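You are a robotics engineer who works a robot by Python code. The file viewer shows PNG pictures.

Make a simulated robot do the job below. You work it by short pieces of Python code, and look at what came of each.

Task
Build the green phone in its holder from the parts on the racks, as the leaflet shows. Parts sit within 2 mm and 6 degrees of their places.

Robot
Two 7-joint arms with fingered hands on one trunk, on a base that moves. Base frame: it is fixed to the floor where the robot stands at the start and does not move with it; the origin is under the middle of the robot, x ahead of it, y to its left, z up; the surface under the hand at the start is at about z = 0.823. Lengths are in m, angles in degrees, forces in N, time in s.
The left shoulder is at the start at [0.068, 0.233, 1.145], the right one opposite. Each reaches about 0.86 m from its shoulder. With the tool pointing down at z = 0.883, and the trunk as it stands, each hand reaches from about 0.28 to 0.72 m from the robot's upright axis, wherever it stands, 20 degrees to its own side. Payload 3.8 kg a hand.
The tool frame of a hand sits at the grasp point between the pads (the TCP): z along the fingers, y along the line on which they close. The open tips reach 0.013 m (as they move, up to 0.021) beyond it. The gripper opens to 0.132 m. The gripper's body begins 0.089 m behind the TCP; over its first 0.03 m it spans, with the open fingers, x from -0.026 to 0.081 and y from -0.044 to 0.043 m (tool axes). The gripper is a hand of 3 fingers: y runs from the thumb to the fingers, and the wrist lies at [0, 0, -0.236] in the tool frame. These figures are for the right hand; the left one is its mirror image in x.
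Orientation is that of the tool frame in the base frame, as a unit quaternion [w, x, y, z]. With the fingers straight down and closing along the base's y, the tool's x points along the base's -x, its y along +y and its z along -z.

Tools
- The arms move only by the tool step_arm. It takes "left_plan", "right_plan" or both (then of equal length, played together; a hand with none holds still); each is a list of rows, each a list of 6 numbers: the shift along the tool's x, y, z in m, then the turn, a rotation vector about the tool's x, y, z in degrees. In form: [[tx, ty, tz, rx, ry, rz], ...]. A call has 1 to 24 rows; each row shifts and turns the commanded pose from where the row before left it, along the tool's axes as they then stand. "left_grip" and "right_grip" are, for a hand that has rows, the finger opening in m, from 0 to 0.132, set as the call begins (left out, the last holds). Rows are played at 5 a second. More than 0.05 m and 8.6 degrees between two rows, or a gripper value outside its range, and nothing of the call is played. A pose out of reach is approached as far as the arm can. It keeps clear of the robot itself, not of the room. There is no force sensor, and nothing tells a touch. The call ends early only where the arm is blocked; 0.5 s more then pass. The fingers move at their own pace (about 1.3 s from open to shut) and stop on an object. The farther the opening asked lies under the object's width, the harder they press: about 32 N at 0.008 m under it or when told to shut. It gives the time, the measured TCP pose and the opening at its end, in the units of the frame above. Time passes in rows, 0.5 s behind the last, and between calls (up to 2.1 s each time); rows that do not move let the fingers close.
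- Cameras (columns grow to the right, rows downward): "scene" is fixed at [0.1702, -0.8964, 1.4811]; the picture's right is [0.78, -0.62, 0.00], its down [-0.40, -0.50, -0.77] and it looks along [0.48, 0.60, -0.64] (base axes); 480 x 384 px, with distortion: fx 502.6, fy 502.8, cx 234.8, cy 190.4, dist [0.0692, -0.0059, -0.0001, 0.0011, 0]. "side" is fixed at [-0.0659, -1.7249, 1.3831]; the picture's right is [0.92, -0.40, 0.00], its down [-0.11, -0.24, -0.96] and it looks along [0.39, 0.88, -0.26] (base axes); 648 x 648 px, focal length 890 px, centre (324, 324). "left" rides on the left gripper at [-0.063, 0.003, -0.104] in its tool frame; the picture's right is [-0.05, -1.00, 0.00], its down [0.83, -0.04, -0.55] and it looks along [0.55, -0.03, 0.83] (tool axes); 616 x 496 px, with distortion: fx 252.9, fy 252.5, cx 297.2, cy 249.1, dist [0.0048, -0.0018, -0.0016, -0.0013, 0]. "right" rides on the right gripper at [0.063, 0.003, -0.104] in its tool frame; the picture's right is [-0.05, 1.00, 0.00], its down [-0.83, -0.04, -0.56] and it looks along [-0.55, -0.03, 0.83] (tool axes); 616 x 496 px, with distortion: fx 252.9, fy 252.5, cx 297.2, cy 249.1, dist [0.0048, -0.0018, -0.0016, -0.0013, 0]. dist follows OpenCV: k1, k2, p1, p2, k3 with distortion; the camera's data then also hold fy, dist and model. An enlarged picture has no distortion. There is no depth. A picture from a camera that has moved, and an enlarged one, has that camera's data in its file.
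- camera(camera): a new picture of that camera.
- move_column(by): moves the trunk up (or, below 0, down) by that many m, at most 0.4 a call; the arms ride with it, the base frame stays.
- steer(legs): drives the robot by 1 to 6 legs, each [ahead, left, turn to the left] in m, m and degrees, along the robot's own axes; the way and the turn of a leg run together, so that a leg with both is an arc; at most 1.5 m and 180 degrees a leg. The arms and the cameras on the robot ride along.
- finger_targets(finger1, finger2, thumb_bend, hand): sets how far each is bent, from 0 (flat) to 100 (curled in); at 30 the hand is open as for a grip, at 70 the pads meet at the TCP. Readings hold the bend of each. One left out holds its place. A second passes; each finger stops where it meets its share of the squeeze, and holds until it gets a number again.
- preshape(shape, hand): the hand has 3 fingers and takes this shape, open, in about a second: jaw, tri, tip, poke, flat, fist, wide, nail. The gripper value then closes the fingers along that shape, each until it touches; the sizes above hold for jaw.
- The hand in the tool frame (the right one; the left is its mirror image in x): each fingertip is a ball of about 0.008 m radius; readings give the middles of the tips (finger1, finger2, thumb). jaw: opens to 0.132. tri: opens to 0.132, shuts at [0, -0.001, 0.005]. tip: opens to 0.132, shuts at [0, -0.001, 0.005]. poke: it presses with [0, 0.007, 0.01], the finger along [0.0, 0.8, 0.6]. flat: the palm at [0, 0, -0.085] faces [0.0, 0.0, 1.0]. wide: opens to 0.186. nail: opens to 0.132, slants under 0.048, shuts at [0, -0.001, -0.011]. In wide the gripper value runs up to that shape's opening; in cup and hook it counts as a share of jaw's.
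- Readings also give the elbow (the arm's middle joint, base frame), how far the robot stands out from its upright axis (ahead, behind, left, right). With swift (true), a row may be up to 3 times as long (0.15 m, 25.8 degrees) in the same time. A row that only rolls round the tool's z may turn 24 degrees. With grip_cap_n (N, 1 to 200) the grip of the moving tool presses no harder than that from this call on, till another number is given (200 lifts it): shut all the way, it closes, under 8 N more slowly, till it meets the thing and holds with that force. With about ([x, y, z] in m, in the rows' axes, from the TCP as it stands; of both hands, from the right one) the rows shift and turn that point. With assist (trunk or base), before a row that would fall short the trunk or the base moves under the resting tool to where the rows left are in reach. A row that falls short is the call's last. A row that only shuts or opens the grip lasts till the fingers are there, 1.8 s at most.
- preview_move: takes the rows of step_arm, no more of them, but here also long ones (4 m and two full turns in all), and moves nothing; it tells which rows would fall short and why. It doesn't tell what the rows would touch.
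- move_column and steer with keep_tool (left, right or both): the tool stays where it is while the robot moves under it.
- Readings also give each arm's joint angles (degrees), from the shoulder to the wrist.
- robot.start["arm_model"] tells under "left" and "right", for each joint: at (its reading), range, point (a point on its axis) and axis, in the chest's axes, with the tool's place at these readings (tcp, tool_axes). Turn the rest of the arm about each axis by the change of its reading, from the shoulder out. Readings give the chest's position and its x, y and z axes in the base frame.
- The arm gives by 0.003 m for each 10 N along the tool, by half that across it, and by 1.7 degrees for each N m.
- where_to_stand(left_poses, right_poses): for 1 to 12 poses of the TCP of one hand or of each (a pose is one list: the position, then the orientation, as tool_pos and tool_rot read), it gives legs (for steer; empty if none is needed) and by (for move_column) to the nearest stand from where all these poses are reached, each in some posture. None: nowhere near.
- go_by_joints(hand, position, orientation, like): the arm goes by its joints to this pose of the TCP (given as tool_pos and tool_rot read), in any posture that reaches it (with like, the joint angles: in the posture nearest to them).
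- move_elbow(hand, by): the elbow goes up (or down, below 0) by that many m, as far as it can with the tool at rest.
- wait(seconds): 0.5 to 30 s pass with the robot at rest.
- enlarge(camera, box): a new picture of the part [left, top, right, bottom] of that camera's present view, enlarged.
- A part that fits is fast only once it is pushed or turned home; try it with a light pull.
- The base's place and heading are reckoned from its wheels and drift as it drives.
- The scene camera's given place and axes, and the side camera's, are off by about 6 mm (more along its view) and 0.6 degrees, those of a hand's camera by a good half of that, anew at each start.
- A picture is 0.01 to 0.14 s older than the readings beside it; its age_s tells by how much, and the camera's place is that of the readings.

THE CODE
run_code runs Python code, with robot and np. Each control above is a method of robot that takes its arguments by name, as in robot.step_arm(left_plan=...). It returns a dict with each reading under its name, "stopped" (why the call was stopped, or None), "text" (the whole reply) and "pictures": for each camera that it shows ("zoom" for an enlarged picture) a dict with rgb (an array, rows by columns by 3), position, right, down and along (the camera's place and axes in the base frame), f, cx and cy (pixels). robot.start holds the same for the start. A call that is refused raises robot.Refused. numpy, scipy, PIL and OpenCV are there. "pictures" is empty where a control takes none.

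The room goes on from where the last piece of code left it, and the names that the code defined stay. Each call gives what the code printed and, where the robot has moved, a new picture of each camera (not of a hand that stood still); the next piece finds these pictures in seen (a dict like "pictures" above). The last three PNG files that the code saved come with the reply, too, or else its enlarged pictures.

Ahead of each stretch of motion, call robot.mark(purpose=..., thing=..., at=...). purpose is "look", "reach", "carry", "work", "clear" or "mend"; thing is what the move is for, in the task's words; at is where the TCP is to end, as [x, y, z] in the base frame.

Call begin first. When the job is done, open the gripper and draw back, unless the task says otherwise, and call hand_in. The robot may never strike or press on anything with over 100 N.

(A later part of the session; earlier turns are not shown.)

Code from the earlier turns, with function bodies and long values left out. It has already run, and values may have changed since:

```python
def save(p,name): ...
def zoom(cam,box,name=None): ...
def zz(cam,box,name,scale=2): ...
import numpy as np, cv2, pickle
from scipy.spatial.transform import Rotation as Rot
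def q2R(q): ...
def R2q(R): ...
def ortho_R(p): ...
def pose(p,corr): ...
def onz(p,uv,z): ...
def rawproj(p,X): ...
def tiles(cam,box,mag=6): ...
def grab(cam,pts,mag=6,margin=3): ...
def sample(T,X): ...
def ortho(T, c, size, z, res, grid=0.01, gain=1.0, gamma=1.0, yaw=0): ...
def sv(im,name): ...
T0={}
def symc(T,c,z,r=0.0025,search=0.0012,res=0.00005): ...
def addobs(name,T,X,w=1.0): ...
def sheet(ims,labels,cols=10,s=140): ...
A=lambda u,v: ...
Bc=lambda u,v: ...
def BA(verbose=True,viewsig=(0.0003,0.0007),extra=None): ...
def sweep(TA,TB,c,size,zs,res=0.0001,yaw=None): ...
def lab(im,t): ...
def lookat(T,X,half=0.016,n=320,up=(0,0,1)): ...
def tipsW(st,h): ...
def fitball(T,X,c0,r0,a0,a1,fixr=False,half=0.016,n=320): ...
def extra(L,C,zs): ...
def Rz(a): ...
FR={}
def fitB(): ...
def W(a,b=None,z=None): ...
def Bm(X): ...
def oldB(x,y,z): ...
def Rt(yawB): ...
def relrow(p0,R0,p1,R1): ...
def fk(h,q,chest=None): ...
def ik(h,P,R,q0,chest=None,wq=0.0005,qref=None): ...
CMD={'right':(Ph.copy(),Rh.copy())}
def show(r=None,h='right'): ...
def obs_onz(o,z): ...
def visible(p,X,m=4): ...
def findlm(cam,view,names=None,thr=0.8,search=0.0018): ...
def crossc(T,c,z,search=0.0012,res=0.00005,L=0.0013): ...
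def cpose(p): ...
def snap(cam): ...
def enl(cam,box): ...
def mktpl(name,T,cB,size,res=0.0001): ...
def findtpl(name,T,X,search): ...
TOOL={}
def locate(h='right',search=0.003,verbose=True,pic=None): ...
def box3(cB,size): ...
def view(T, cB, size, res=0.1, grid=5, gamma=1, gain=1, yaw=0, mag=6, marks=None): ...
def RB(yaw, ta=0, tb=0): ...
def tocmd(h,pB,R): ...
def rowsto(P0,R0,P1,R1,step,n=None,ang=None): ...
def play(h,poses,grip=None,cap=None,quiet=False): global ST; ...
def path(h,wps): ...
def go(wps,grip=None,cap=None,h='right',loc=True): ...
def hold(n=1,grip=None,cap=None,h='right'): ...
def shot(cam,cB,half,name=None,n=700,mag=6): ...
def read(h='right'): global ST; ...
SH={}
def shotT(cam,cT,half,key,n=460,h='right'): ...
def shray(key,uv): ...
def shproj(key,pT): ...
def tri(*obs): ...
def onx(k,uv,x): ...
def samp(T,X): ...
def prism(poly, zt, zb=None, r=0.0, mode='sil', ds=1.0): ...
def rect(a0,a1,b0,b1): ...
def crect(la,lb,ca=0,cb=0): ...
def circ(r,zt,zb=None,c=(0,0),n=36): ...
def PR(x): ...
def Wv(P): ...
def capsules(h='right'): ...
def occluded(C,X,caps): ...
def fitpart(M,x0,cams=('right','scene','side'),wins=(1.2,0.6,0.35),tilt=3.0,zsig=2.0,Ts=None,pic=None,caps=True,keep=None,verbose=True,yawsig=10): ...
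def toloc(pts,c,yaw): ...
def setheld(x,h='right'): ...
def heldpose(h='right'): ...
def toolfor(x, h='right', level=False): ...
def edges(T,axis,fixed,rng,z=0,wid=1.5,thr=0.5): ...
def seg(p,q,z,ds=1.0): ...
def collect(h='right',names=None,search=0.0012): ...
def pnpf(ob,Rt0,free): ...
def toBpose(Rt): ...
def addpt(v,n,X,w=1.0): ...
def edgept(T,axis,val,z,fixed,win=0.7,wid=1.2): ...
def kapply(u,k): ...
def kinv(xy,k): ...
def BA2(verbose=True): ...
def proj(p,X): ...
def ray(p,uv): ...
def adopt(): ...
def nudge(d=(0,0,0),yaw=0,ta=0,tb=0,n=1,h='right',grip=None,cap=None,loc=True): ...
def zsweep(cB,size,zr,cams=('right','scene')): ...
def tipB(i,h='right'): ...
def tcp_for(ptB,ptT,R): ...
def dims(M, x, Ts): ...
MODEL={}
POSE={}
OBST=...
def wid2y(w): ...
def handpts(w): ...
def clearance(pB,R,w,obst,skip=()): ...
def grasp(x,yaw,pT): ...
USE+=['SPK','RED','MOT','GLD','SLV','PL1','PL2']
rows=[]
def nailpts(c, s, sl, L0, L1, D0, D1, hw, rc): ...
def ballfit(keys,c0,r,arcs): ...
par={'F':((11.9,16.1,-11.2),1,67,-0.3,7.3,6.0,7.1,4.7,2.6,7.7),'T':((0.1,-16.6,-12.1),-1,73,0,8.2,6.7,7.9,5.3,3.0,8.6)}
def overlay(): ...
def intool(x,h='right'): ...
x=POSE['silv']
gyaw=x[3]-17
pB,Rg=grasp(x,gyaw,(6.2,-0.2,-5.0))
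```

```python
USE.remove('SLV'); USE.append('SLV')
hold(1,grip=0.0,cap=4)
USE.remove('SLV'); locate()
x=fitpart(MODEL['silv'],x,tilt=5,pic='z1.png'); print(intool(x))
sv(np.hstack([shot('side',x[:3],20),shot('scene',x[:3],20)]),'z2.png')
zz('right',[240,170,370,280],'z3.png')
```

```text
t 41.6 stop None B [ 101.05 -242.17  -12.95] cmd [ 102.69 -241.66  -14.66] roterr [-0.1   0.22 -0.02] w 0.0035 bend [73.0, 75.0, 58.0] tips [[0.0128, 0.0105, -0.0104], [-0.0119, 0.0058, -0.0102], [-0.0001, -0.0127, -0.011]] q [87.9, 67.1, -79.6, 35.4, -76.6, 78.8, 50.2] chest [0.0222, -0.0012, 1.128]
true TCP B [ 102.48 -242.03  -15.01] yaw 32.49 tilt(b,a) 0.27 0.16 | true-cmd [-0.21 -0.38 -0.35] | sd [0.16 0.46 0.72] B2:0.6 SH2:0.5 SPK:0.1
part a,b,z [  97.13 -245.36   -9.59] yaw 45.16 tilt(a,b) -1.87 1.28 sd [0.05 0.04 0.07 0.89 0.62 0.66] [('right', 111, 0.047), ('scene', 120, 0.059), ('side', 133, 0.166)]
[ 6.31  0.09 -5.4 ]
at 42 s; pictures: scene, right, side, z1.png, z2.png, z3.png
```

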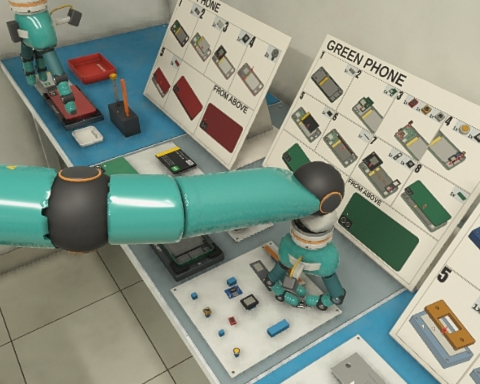

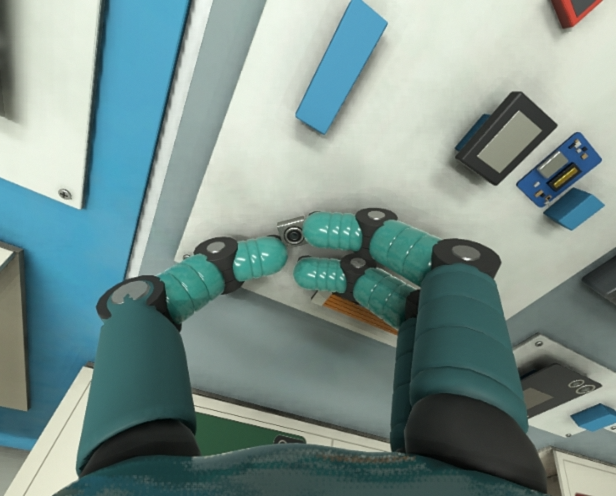

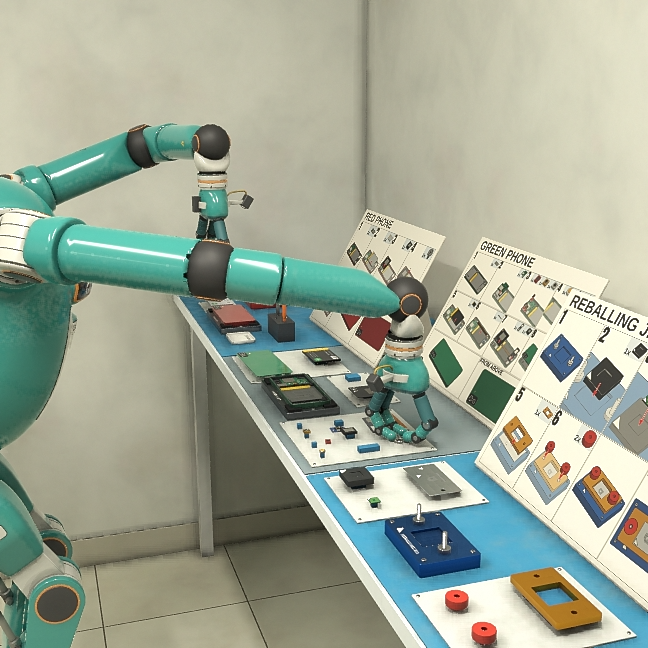

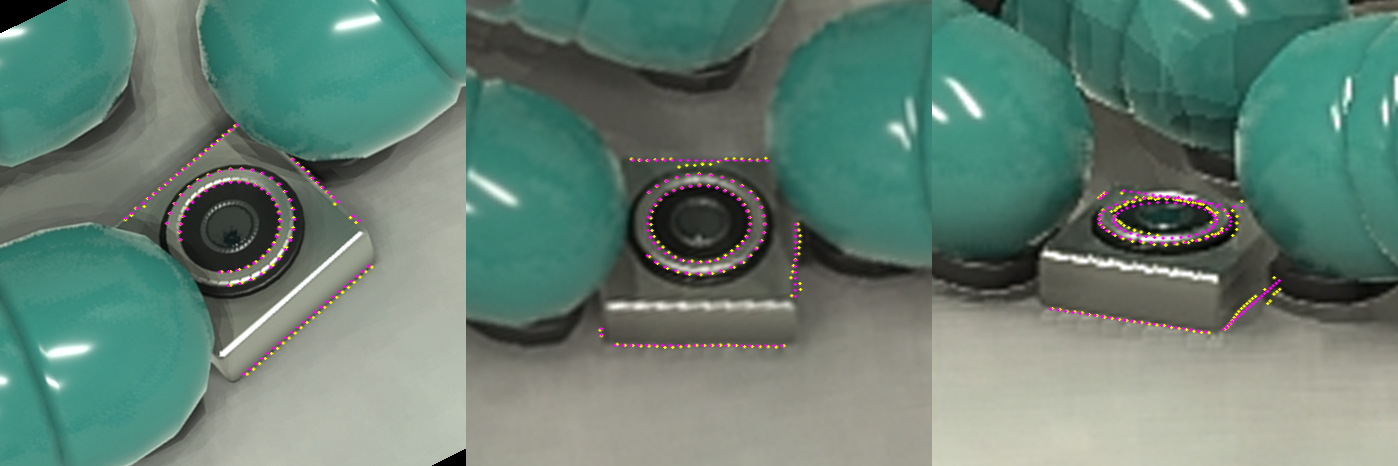

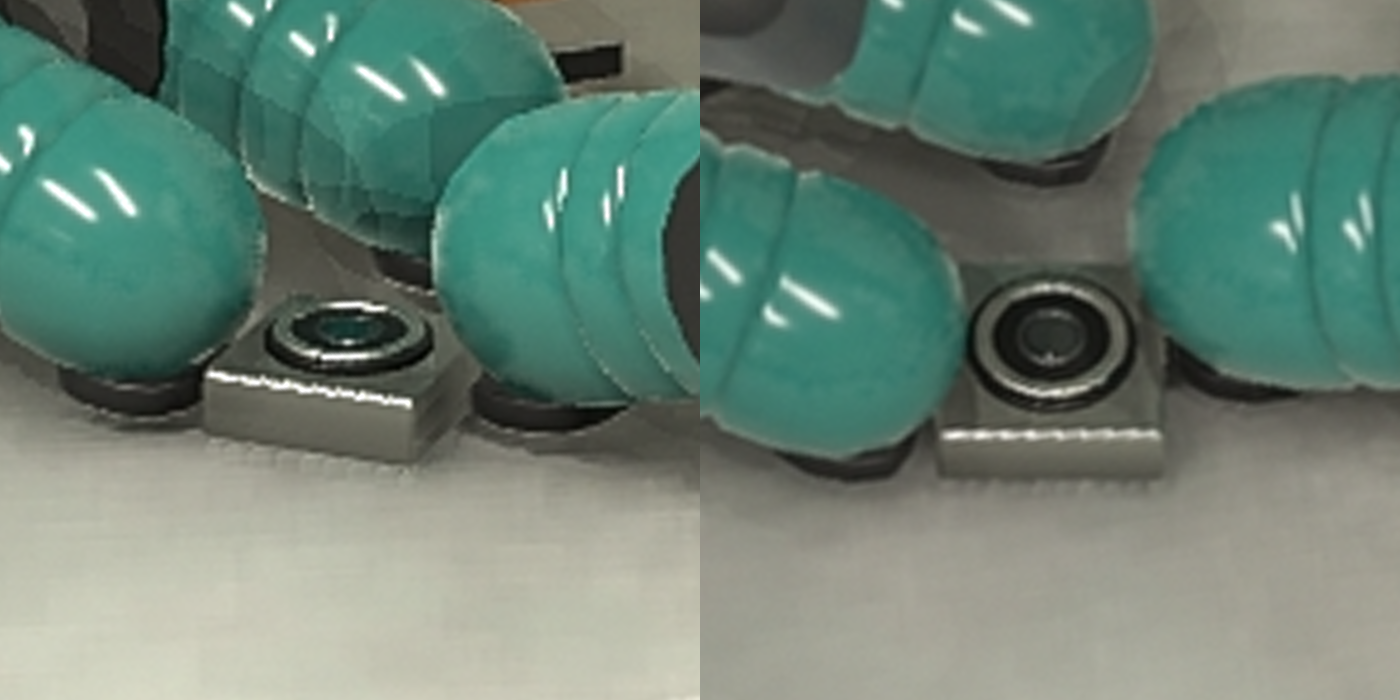

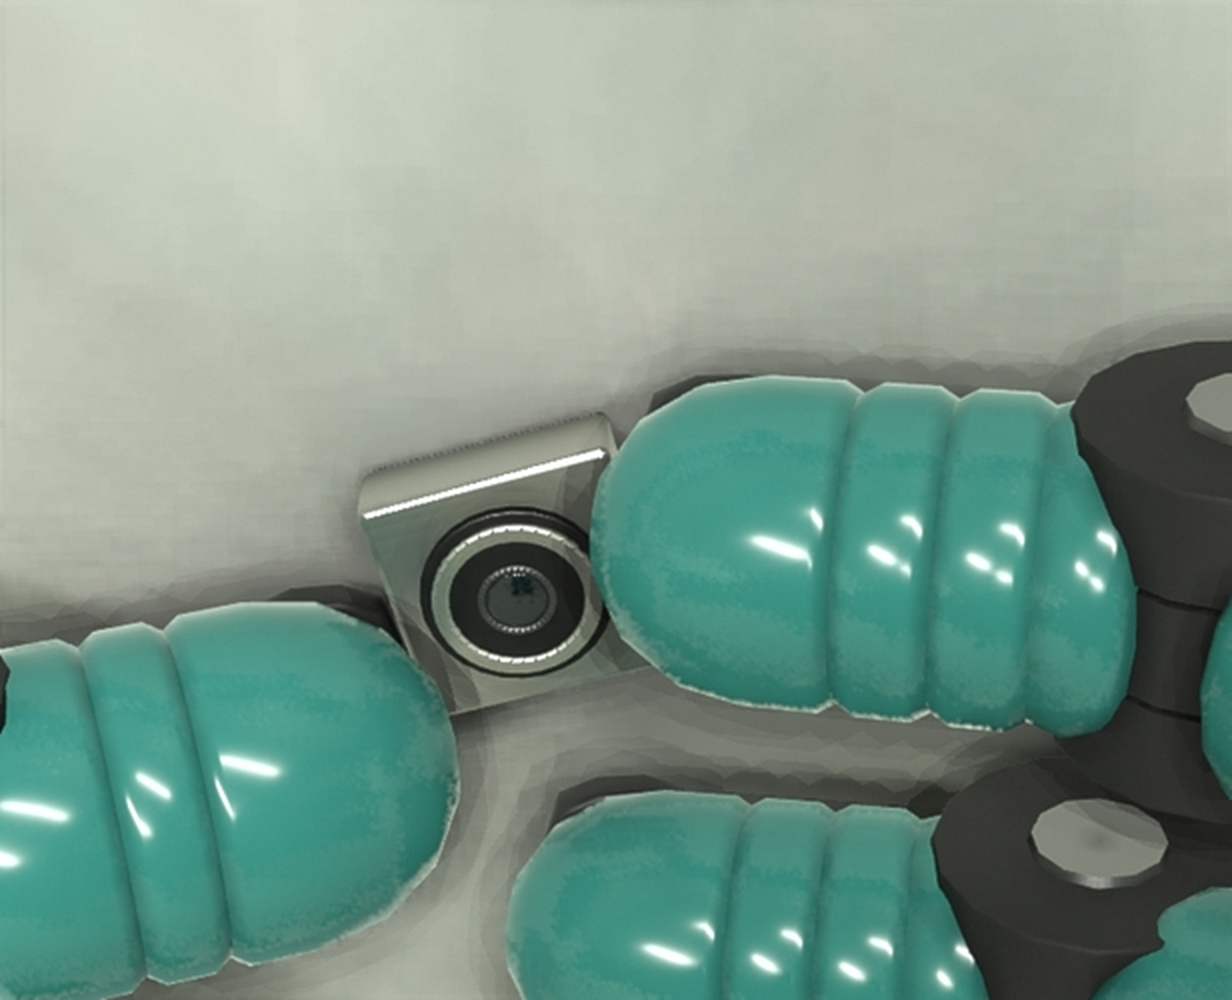

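```python
setheld(x)
robot.mark(purpose='carry',thing='silver camera',at=[float(v) for v in W(-19.5,71.3,5)])
P,R=CMD['right']
play('right',[(P+[0,0,d],R) for d in(0.003,0.009,0.017,0.025)]); locate()
x=fitpart(MODEL['silv'],heldpose(),tilt=8,pic='z1.png'); print(intool(x))
sv(np.hstack([shot('side',x[:3],20),shot('scene',x[:3],20)]),'z2.png')
```

```text
in hand [ 6.31  0.09 -5.4 ]
t 42.9 stop None B [ 101.21 -240.85    9.65] cmd [ 102.69 -241.66   10.34] roterr [-0.1   0.22 -0.02] w 0.0038 bend [73.0, 75.0, 88.0] tips [[0.0115, 0.0126, -0.0098], [-0.0125, 0.006, -0.0121], [-0.0001, -0.0114, -0.012]] q [90.1, 68.9, -79.5, 37.2, -77.1, 81.1, 51.1] chest [0.0222, -0.0012, 1.128]
true TCP B [ 102.5  -242.26    9.85] yaw 32.51 tilt(b,a) 0.20 0.09 | true-cmd [-0.18 -0.61 -0.5 ] | sd [0.1  0.08 0.08] S4:0.1 B2:0.5 P2:0.3 SPK:0.2
part a,b,z [  96.71 -245.21   14.68] yaw 36.54 tilt(a,b) 0.39 -4.22 sd [0.04 0.03 0.07 0.62 0.68 0.63] [('right', 113, 0.025), ('scene', 120, 0.063), ('side', 145, 0.163)]
[ 6.48  0.65 -4.82]
at 43 s; pictures: scene, right, side, z1.png, z2.png
```

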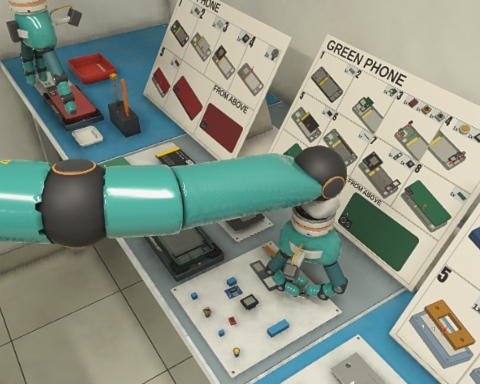

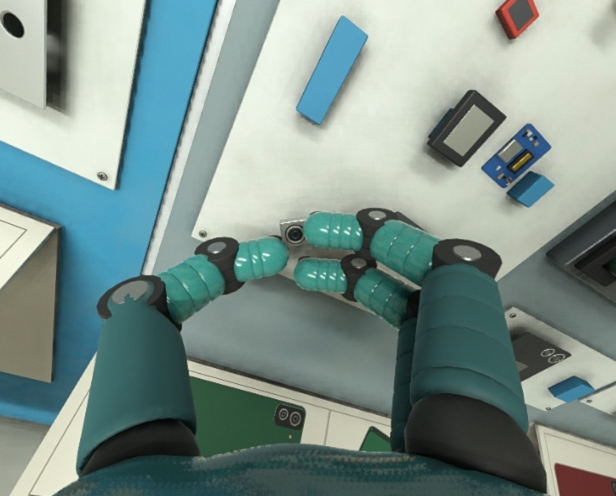

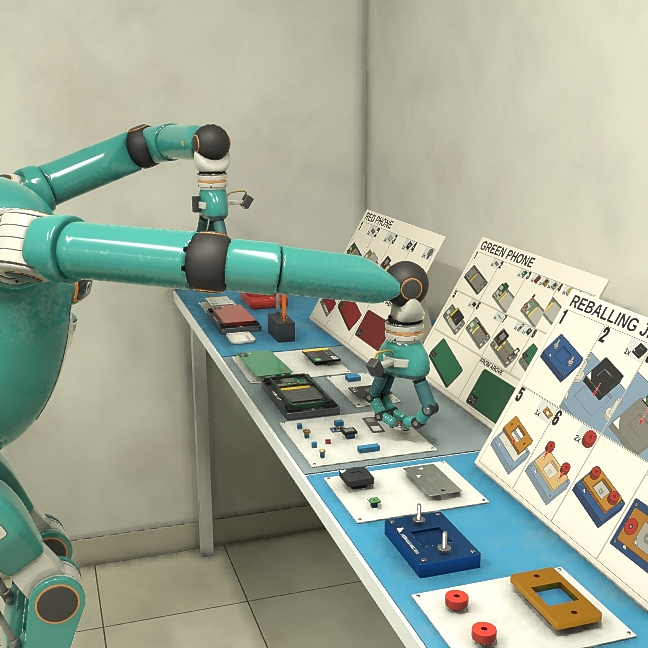

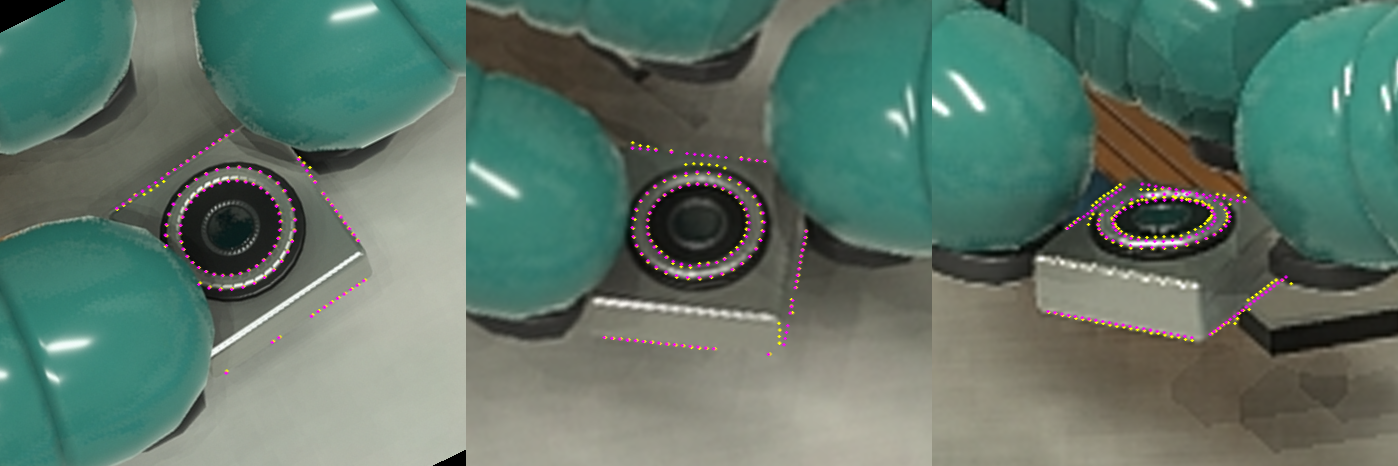

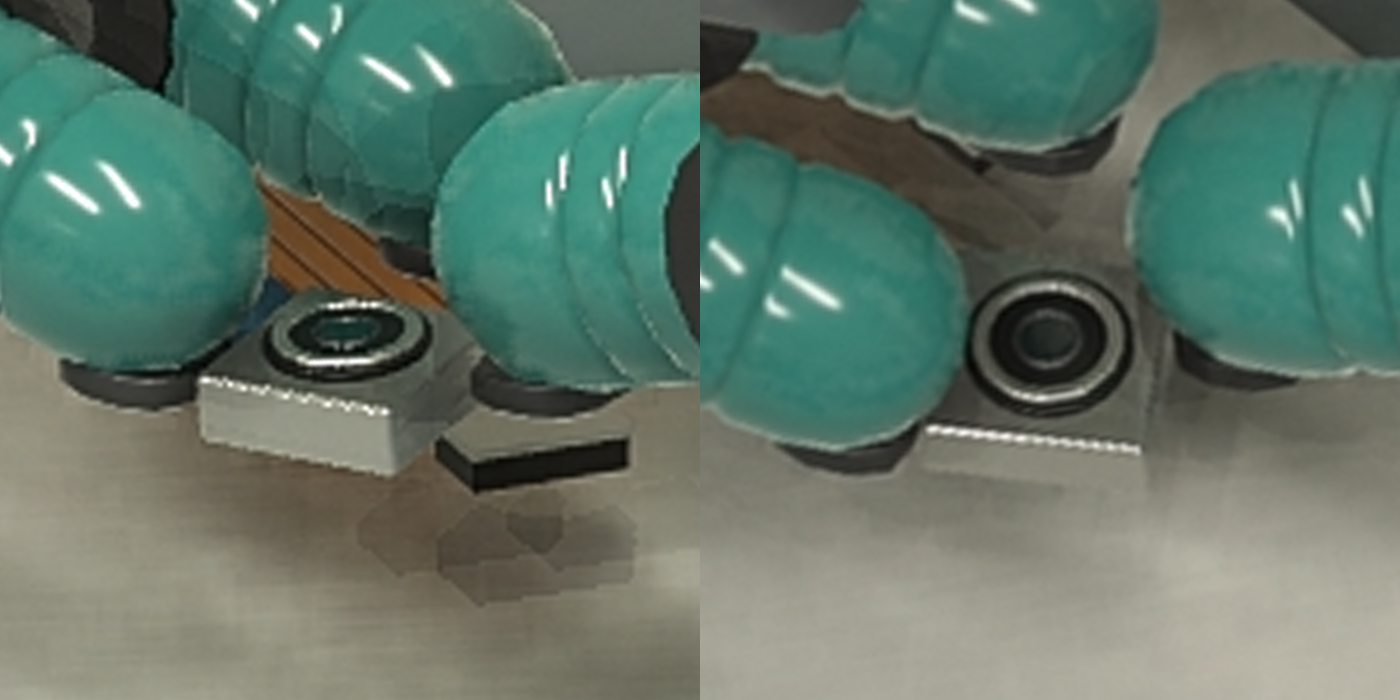

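```python
setheld(x)
MF=np.vstack([seg((-32.7,24),(-32.7,78),5.43),seg((-32.7,-47),(-32.7,-75),5.43),seg((32.6,24),(32.6,78),5.43),seg((32.6,-47),(32.6,-75),5.43),
 seg((-35,-44),(-35,20),7.28,2),seg((-28,31.18),(28,31.18),3.18),seg((-28,33.76),(28,33.76),3.19),seg((-28,-53.76),(28,-53.76),3.31),seg((-28,-55.78),(28,-55.78),3.3)])
FO=np.array([0,-0.42,0,0,0,0.])
def frameoff(cams=('right',),pic=None,M=None):
    global FO
    FO=fitpart(MF if M is None else M,np.r_[FO[:2],0,FO[3],0,0],cams=cams,tilt=0.003,zsig=0.01,wins=(0.5,0.3,0.2),pic=pic); return FO
def inframe(a,b,z,yaw=0): return np.r_[FO[:2]+Rz(FO[3])[:2,:2]@[a,b],z,yaw+FO[3]]
pt,Rr=toolfor(inframe(-25.75,73.1,15)); print(pt)
go([((92,-215,24),RB(29),30),((-8,42,26),Rr,42),(pt+[2,-6,9],Rr,25),(pt+[0,0,2],Rr,9),(pt,Rr,1)])
x=fitpart(MODEL['silv'],heldpose(),tilt=8,pic='z1.png'); setheld(x)
frameoff(pic='z2.png')
```

```text
in hand [ 6.48  0.65 -4.82]
[-19.33309932  71.58661373  10.18331115]
t 46.1 stop None B [-18.93  72.05  11.05] cmd [-19.15  72.19  10.68] roterr [0.03 0.29 0.09] w 0.0038 bend [73.0, 75.0, 88.0] tips [[0.0118, 0.0112, -0.0109], [-0.0125, 0.006, -0.0121], [-0.0001, -0.0114, -0.012]] q [99.6, 69.3, -84.4, 104.0, -87.7, 75.7, 156.5] chest [0.0228, -0.0008, 1.1269]
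true TCP B [-18.67  72.3    9.6 ] yaw -4.10 tilt(b,a) -0.03 -0.01 | true-cmd [ 0.48  0.11 -1.08] | sd [0.03 0.04 0.06] B1:0.3 B4:0.4 L2:0.7 L3:0.5 L4:0.6 P1:0.8 P2:1.1 T1:0.4 T2:0.3 SH2:0.3 PL1:0.5 PL2:0.8
part a,b,z [-24.87  72.92  14.42] yaw -0.47 tilt(a,b) 1.15 -2.79 sd [0.05 0.03 0.07 0.58 0.85 0.53] [('right', 112, 0.02), ('scene', 84, 0.141), ('side', 76, 0.105)]
in hand [ 6.23  0.18 -4.83]
part a,b,z [ 0.13  0.33 -0.  ] yaw 0.01 tilt(a,b) 0.00 -0.00 sd [0.02 0.03 0.01 0.02 0.   0.  ] [('right', 304, 0.029)]
at 46 s; pictures: scene, right, side, z1.png, z2.png
```

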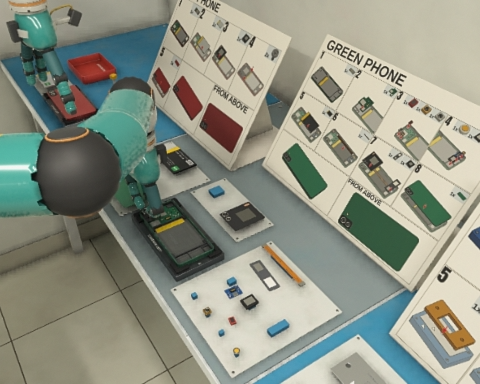

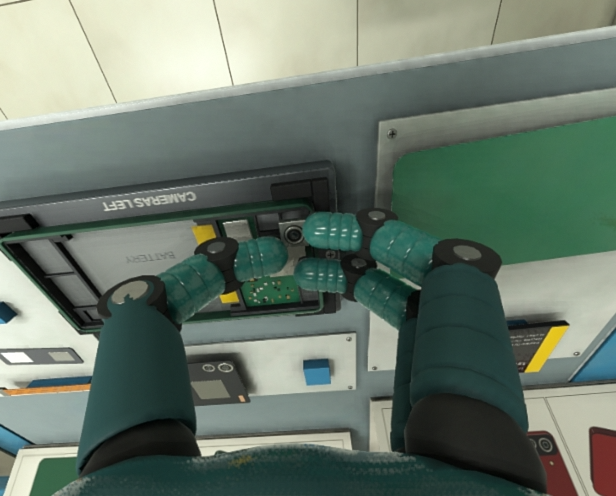

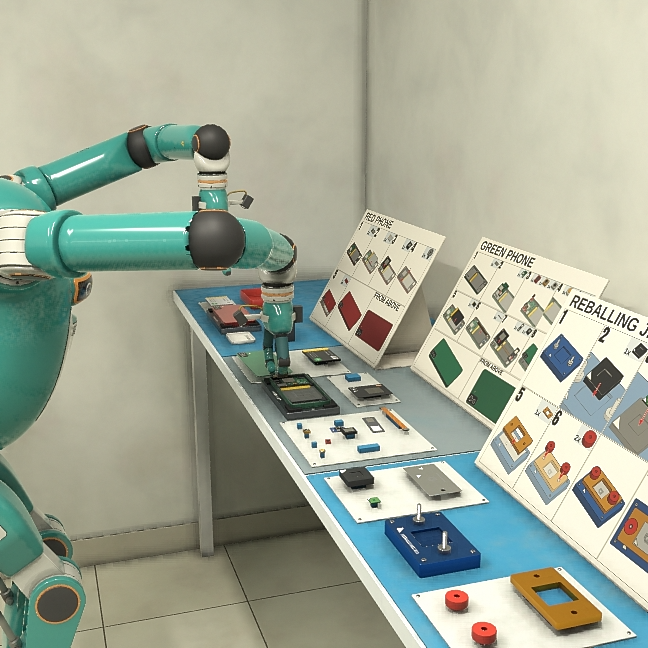

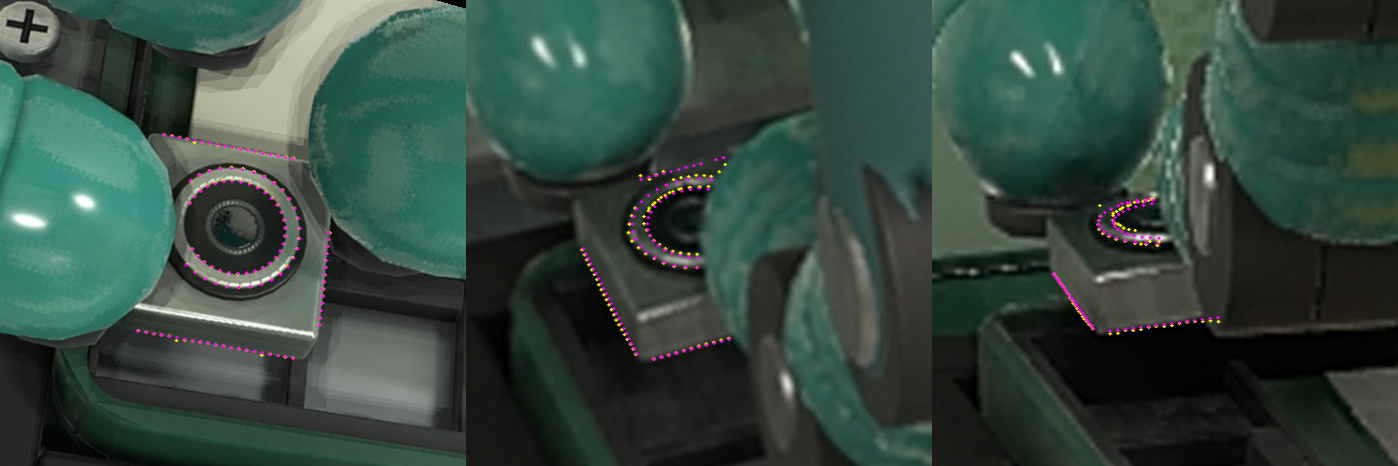

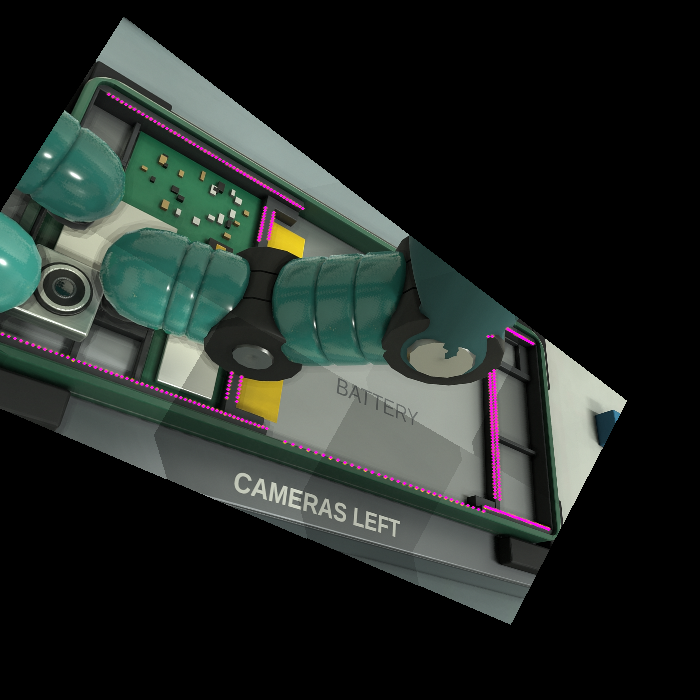

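```python
T=grab('right',box3((-26,66,2),(20,36)))
for nm,ax,fx,rng,z in(('near ledge',0,73,(-35,-30),5.43),('cam ribs',1,-28,(51,68),2.1),('left ledge',1,-29.5,(78,83),5.43),('gold far',0,58,(-24,-16),2.1)):
    print(nm,fx,edges(T,ax,fx,rng,z,wid=0.8,thr=2))
def com(x,th): return x[:3]-PR(x)[:,2]*th/2
def err_to(x,tgt,th):
    e=tgt[:3]-np.r_[com(x,th)[:2],x[2]]; return np.round(e,2),round(float(tgt[3]-x[3]),2)
tgt=inframe(-25.75,73.1,10.4); e,ey=err_to(x,tgt,4); print(tgt,e,ey)
nudge(e,yaw=0,n=5)
x=fitpart(MODEL['silv'],heldpose(),tilt=2,pic='z1.png'); print(np.round(heldpose(),2)); print(err_to(x,tgt,4))
```

```text
near ledge 73 slope 0.46: -34.52(4.5) -34.13(3.8) -32.54(8.6)
cam ribs -28 slope -0.20: 52.47(6.4) 52.89(4.1) 53.85(8.0) 54.30(2.9) 54.54(4.8) 54.84(4.5) 55.83(3.6) 65.31(10.5) 66.48(8.2)
left ledge -29.5 slope -0.01: 80.16(4.5) 80.49(2.1)
gold far 58 slope 0.56: -23.34(2.8) -22.26(6.9) -21.09(6.1) -18.87(3.2) -18.39(8.4) -17.16(2.3)
[-2.56291137e+01  7.34275773e+01  1.04000000e+01  6.14600721e-03] [-0.86  0.46 -4.02] 0.48
t 47.2 stop None B [-19.01  72.84   7.85] cmd [-20.01  72.65   6.66] roterr [0.03 0.29 0.09] w 0.0038 bend [73.0, 75.0, 88.0] tips [[0.0118, 0.0112, -0.0109], [-0.0125, 0.006, -0.0121], [-0.0001, -0.0114, -0.012]] q [99.3, 69.1, -84.5, 104.1, -88.0, 75.4, 156.7] chest [0.0228, -0.0008, 1.1269]
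true TCP B [-19.35  72.78   6.56] yaw -4.10 tilt(b,a) -0.03 -0.02 | true-cmd [ 0.66  0.13 -0.1 ] | sd [0.03 0.04 0.06] B1:0.5 B4:0.7 L2:0.6 L3:0.4 L4:0.6 P1:0.6 P2:1.2 T1:0.2 T2:0.3 PL1:0.8 PL2:0.7
part a,b,z [-25.57  73.38  11.4 ] yaw -0.46 tilt(a,b) 0.91 -2.79 sd [0.05 0.03 0.07 0.56 0.77 0.49] [('right', 110, 0.017), ('scene', 84, 0.106), ('side', 76, 0.132)]
[-25.55  73.4   11.38  -0.47   1.14  -2.79]
(array([-0.15,  0.02, -1.  ]), 0.47)
at 47 s; pictures: scene, right, side, z1.png
```

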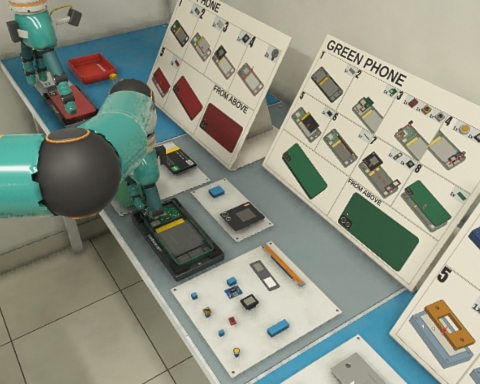

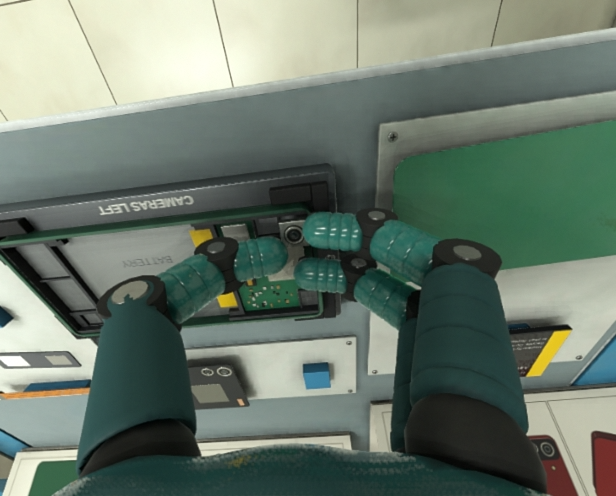

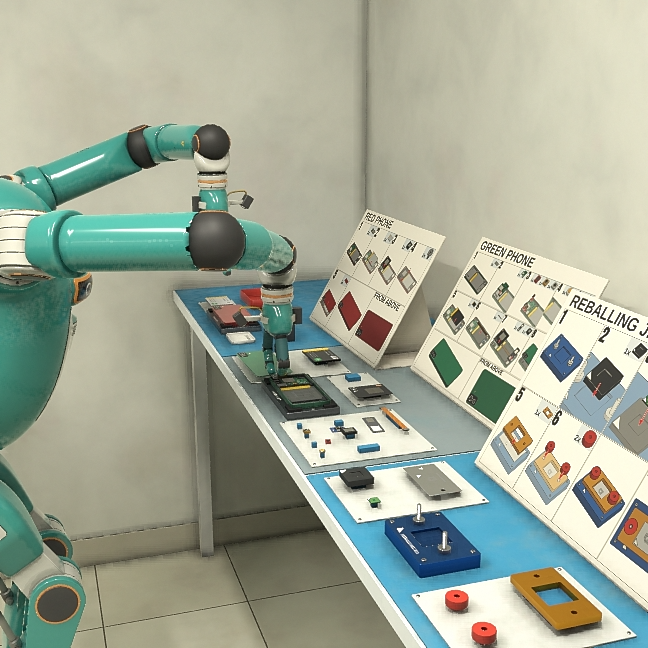

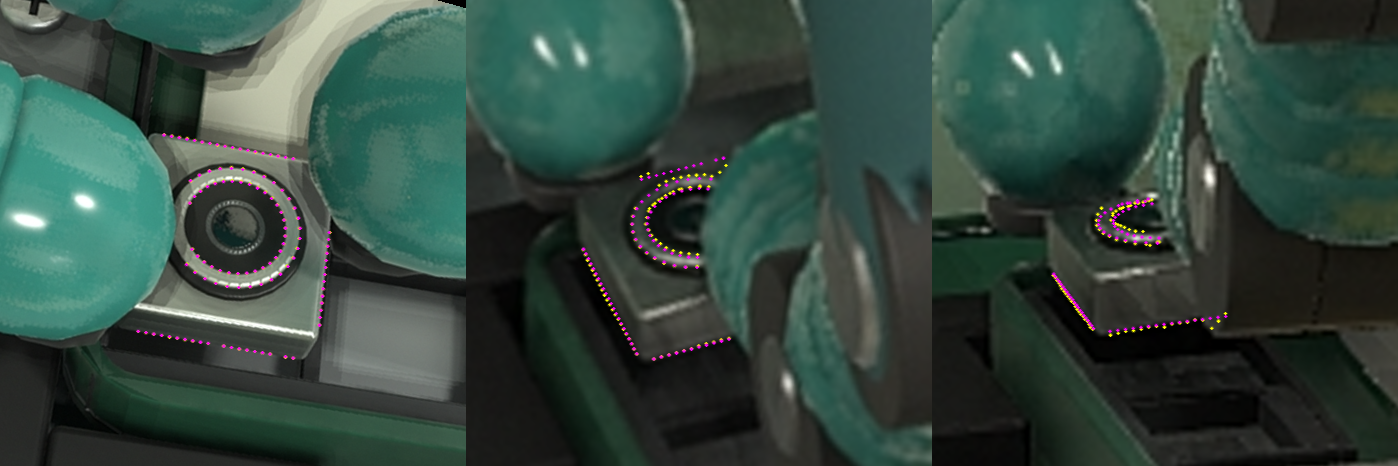

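```python
nudge((-0.15,0,-1.3),yaw=0.3,n=3)
hp=heldpose(); print(np.round(hp,2),err_to(hp,tgt,4))
x=fitpart(MODEL['silv'],hp,tilt=2); print(err_to(x,tgt,4))
sv(np.hstack([shot('side',x[:3]+[-3,3,-3],14),shot('scene',x[:3]+[-3,3,-3],14)]),'z1.png')
```

```text
t 48.1 stop None B [-20.41  73.71   5.75] cmd [-20.16  72.65   5.36] roterr [ 0.15  0.28 -0.07] w 0.0038 bend [73.0, 75.0, 88.0] tips [[0.0118, 0.0112, -0.0109], [-0.0125, 0.006, -0.0121], [-0.0001, -0.0114, -0.012]] q [99.2, 69.1, -84.5, 104.2, -88.1, 75.4, 156.3] chest [0.0228, -0.0008, 1.1269]
true TCP B [-19.86  73.18   5.61] yaw -3.55 tilt(b,a) -0.05 -0.03 | true-cmd [0.3  0.53 0.25] | sd [0.03 0.04 0.06] B1:0.4 B4:0.5 L2:0.4 L3:0.2 L4:0.4 P1:0.5 P2:1.2 T1:0.1 T2:0.1 PL1:0.3 PL2:0.7
[-26.07  73.75  10.43   0.08   1.16  -2.81] (array([ 0.35, -0.36, -0.03]), -0.07)
part a,b,z [-26.05  73.72  10.39] yaw 0.60 tilt(a,b) 1.56 -2.97 sd [0.04 0.03 0.06 0.56 0.71 0.5 ] [('right', 112, 0.027), ('scene', 86, 0.071), ('side', 77, 0.092)]
(array([ 0.31, -0.34,  0.01]), -0.59)
at 48 s; pictures: scene, side, z1.png
```

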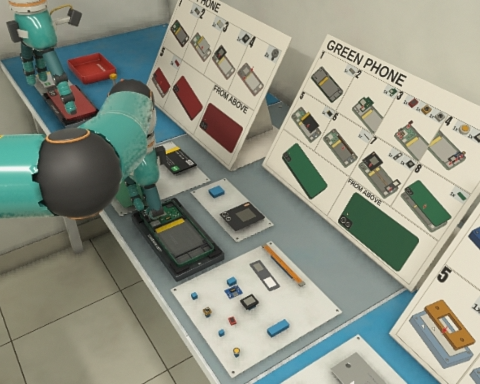

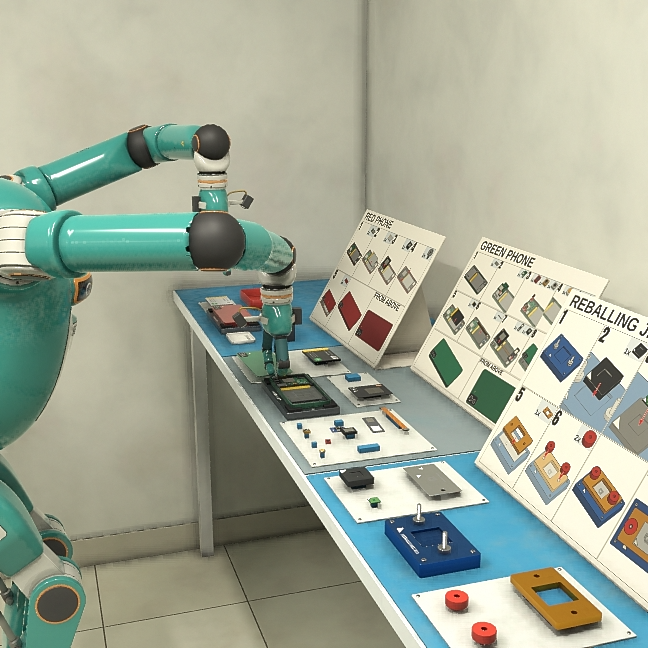

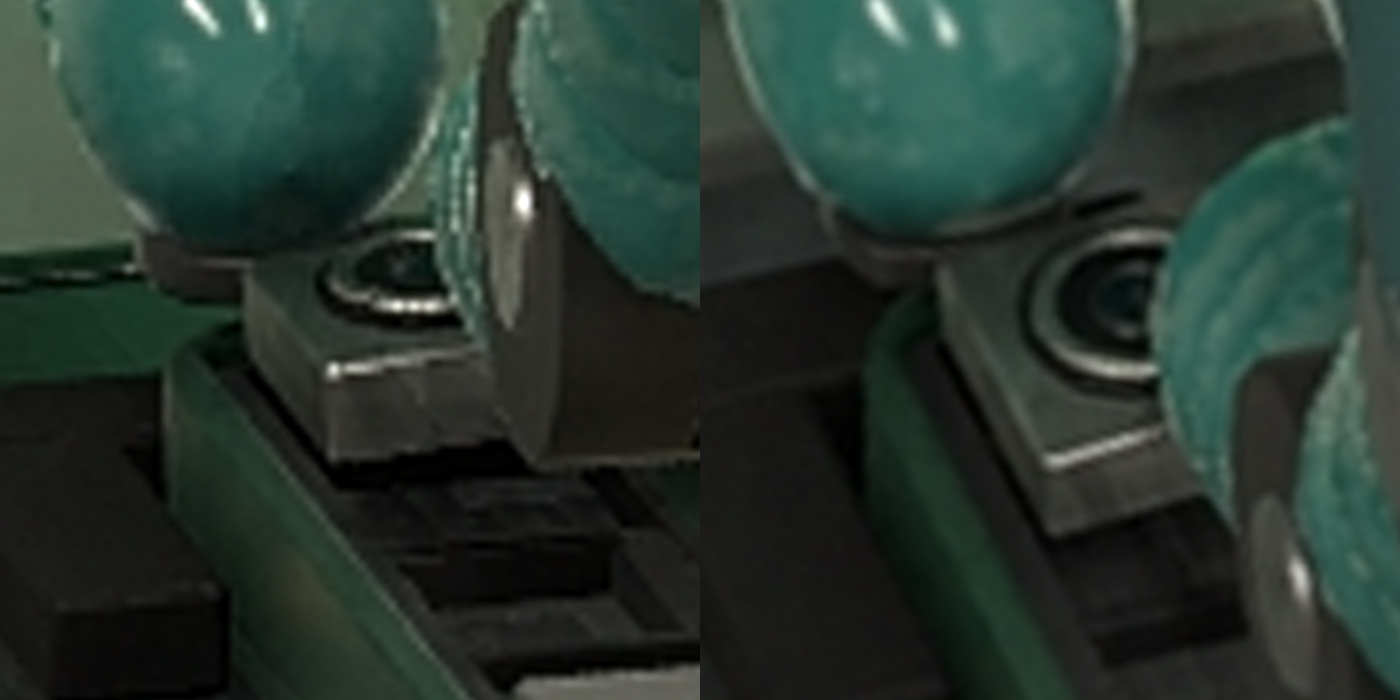

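```python
nudge((0.3,-0.3,-0.7),n=3)
hp=heldpose(); print(np.round(hp,2),err_to(hp,tgt,4)); sv(np.zeros((8,8,3),np.uint8),'z1.png')
```

```text
t 48.9 stop None B [-20.33  72.91   5.05] cmd [-19.86  72.35   4.66] roterr [ 0.16  0.39 -0.07] w 0.0038 bend [73.0, 75.0, 88.0] tips [[0.0118, 0.0112, -0.0109], [-0.0125, 0.006, -0.0121], [-0.0001, -0.0114, -0.012]] q [99.0, 69.2, -84.5, 104.1, -88.2, 75.3, 156.2] chest [0.0228, -0.0008, 1.1269]
true TCP B [-19.62  71.86   4.55] yaw -3.60 tilt(b,a) -0.00 -0.01 | true-cmd [ 0.24 -0.49 -0.11] | sd [0.03 0.04 0.06] B1:0.4 B4:0.8 L2:0.5 L3:0.3 L4:0.3 P1:0.6 P2:0.6 T1:0.3 T2:0.2 PL1:0.4 PL2:0.8
[-2.582e+01  7.243e+01  9.380e+00  3.000e-02  1.170e+00 -2.760e+00] (array([0.1 , 0.96, 1.02]), -0.03)
at 49 s; pictures: scene, side, z1.png
```

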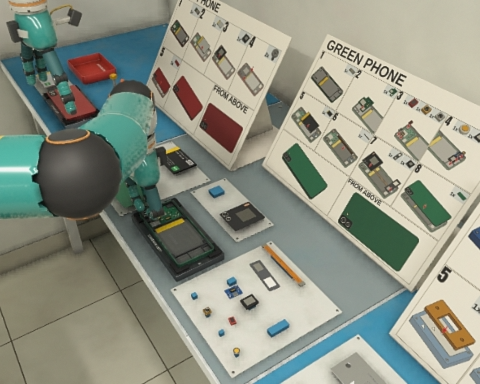

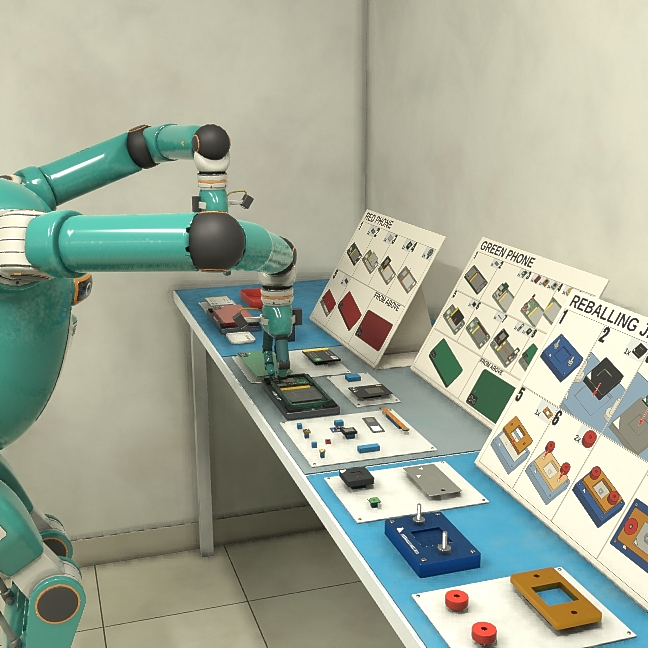

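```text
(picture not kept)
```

```python
def swing(da,db,yaw=0,n=2,h='right',loc=True,grip=None):
    P,R=CMD[h]; Rb=Rz(FR['yaw']); Wr=P-R[:,2]*0.236
    R1=Rot.from_rotvec(Rb@np.array([db/236,-da/236,0])).as_matrix()@R@Rz(-yaw)
    poses=[]
    for k in range(1,n+1):
        Rk=R@Rot.from_rotvec(Rot.from_matrix(R.T@R1).as_rotvec()*k/n).as_matrix(); poses.append((Wr+Rk[:,2]*0.236,Rk))
    play(h,poses,grip)
    if loc: return locate(h,search=0.002)
swing(0.1,0.96)
hp=heldpose(); print(np.round(hp,2),err_to(hp,tgt,4))
x=fitpart(MODEL['silv'],hp,tilt=2); print(err_to(x,tgt,4))
sv(np.hstack([shot('side',x[:3]+[-3,3,-3],14),shot('scene',x[:3]+[-3,3,-3],14)]),'z1.png')
```

```text
t 49.5 stop None B [-21.16  73.13   4.65] cmd [-19.76  73.31   4.66] roterr [ 0.01 -0.03 -0.07] w 0.0038 bend [73.0, 75.0, 88.0] tips [[0.0118, 0.0112, -0.0109], [-0.0125, 0.006, -0.0121], [-0.0001, -0.0114, -0.012]] q [98.8, 69.3, -84.4, 104.5, -88.4, 74.7, 156.4] chest [0.0228, -0.0008, 1.127]
true TCP B [-20.11  72.99   3.8 ] yaw -3.62 tilt(b,a) -0.29 0.37 | true-cmd [-0.35 -0.32 -0.86] | sd [0.03 0.04 0.06] B1:0.3 B4:0.5 L2:0.5 L3:0.4 L4:0.4 P1:0.6 P2:0.6 T1:0.3 T2:0.5 PL1:0.2 PL2:0.7
[-26.34  73.53   8.6    0.     1.55  -3.04] (array([ 0.61, -0.16,  1.8 ]), 0.01)
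part a,b,z [-26.3   73.43   8.62] yaw 0.06 tilt(a,b) 1.33 -3.58 sd [0.05 0.03 0.08 0.68 0.76 0.57] [('right', 113, 0.029), ('scene', 86, 0.194), ('side', 75, 0.226)]
(array([ 0.54, -0.05,  1.78]), -0.05)
at 50 s; pictures: scene, side, z1.png
```

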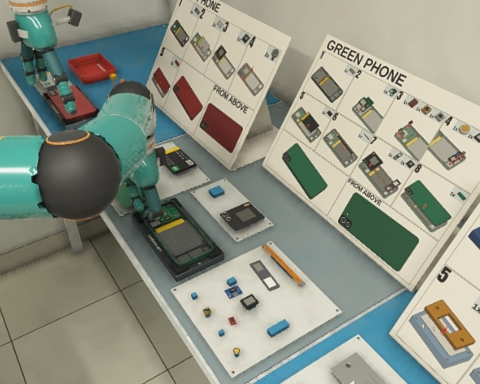

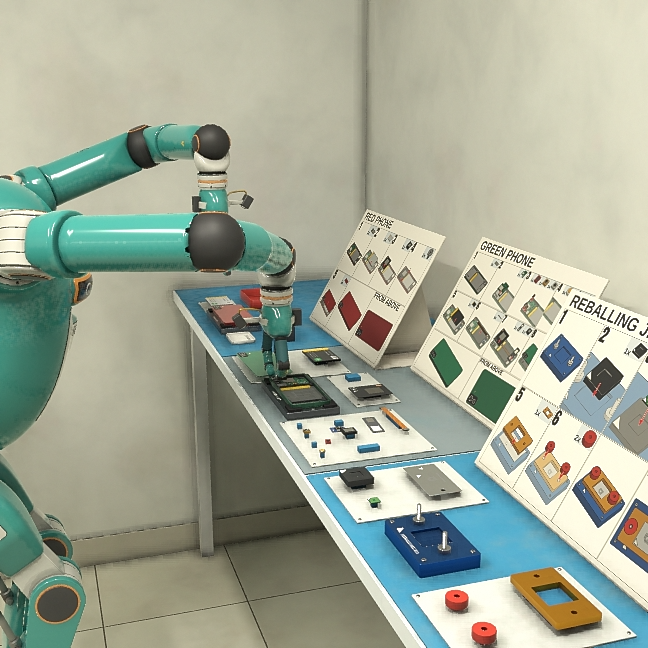

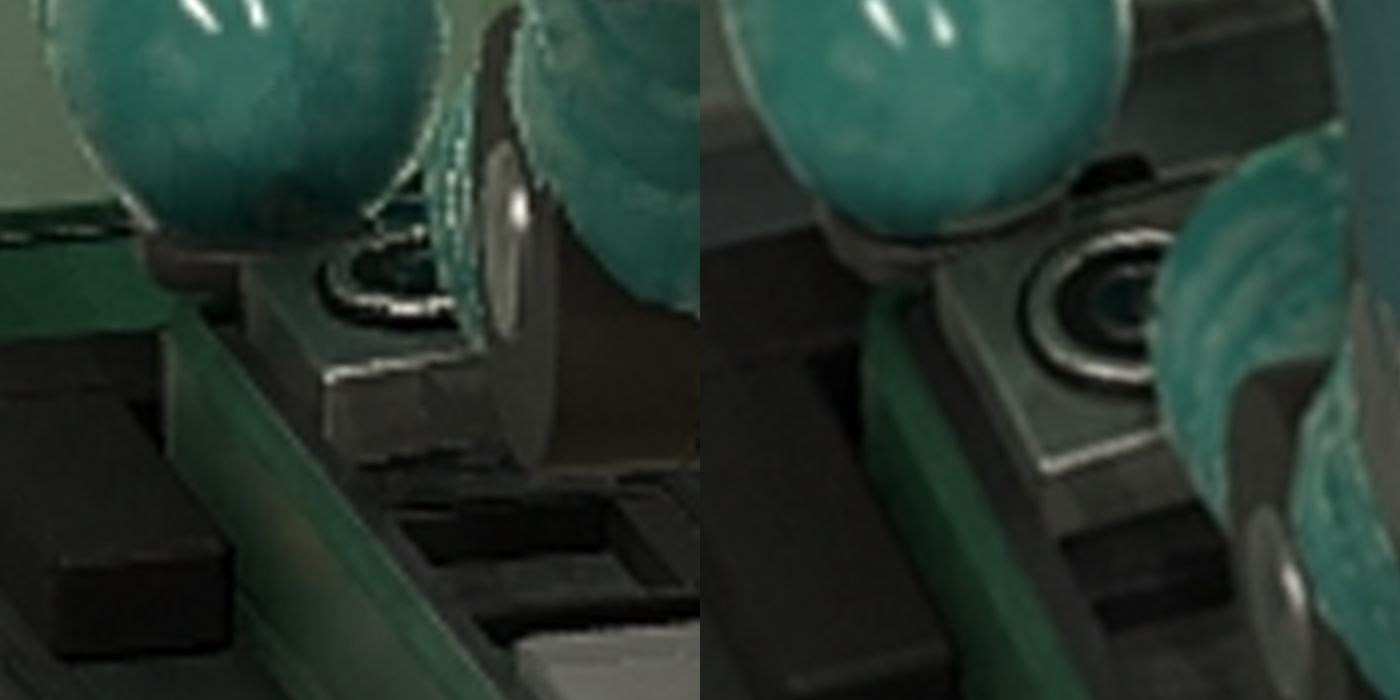

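```python
hold(1,grip=0.014); locate(search=0.002)
zz('right',[240,170,370,280],'z2.png')
x=fitpart(MODEL['silv'][-72:],inframe(-25.75,73.1,4.0),tilt=3,cams=('right','scene'),wins=(1.0,0.5,0.3),yawsig=0.1)
sv(np.hstack([shot('side',x[:3]+[-3,3,0],14),shot('scene',x[:3]+[-3,3,0],14)]),'z1.png')
```

```text
t 50.6 stop None B [-21.01  73.64   4.45] cmd [-19.76  73.31   4.66] roterr [-0.1  -0.02 -0.07] w 0.0131 bend [71.0, 72.0, 55.0] tips [[0.0121, 0.0149, -0.0111], [-0.0121, 0.0142, -0.0127], [-0.0005, -0.0176, -0.011]] q [98.8, 69.3, -84.4, 104.5, -88.4, 74.7, 156.4] chest [0.0228, -0.0008, 1.1269]
true TCP B [-20.03  73.52   3.53] yaw -3.58 tilt(b,a) -0.30 0.41 | true-cmd [-0.27  0.21 -1.13] | sd [0.03 0.04 0.06] B1:0.3 B4:0.6 L2:0.5 L3:0.3 L4:0.4 P1:0.5 P2:0.7 T1:0.2 T2:0.2 PL1:0.4 PL2:0.8
part a,b,z [-25.93  73.35   4.27] yaw 0.01 tilt(a,b) 0.31 1.21 sd [0.08 0.03 0.13 0.07 1.08 0.82] [('right', 72, 0.015), ('scene', 50, 0.105)]
at 51 s; pictures: scene, right, side, z2.png, z1.png
```

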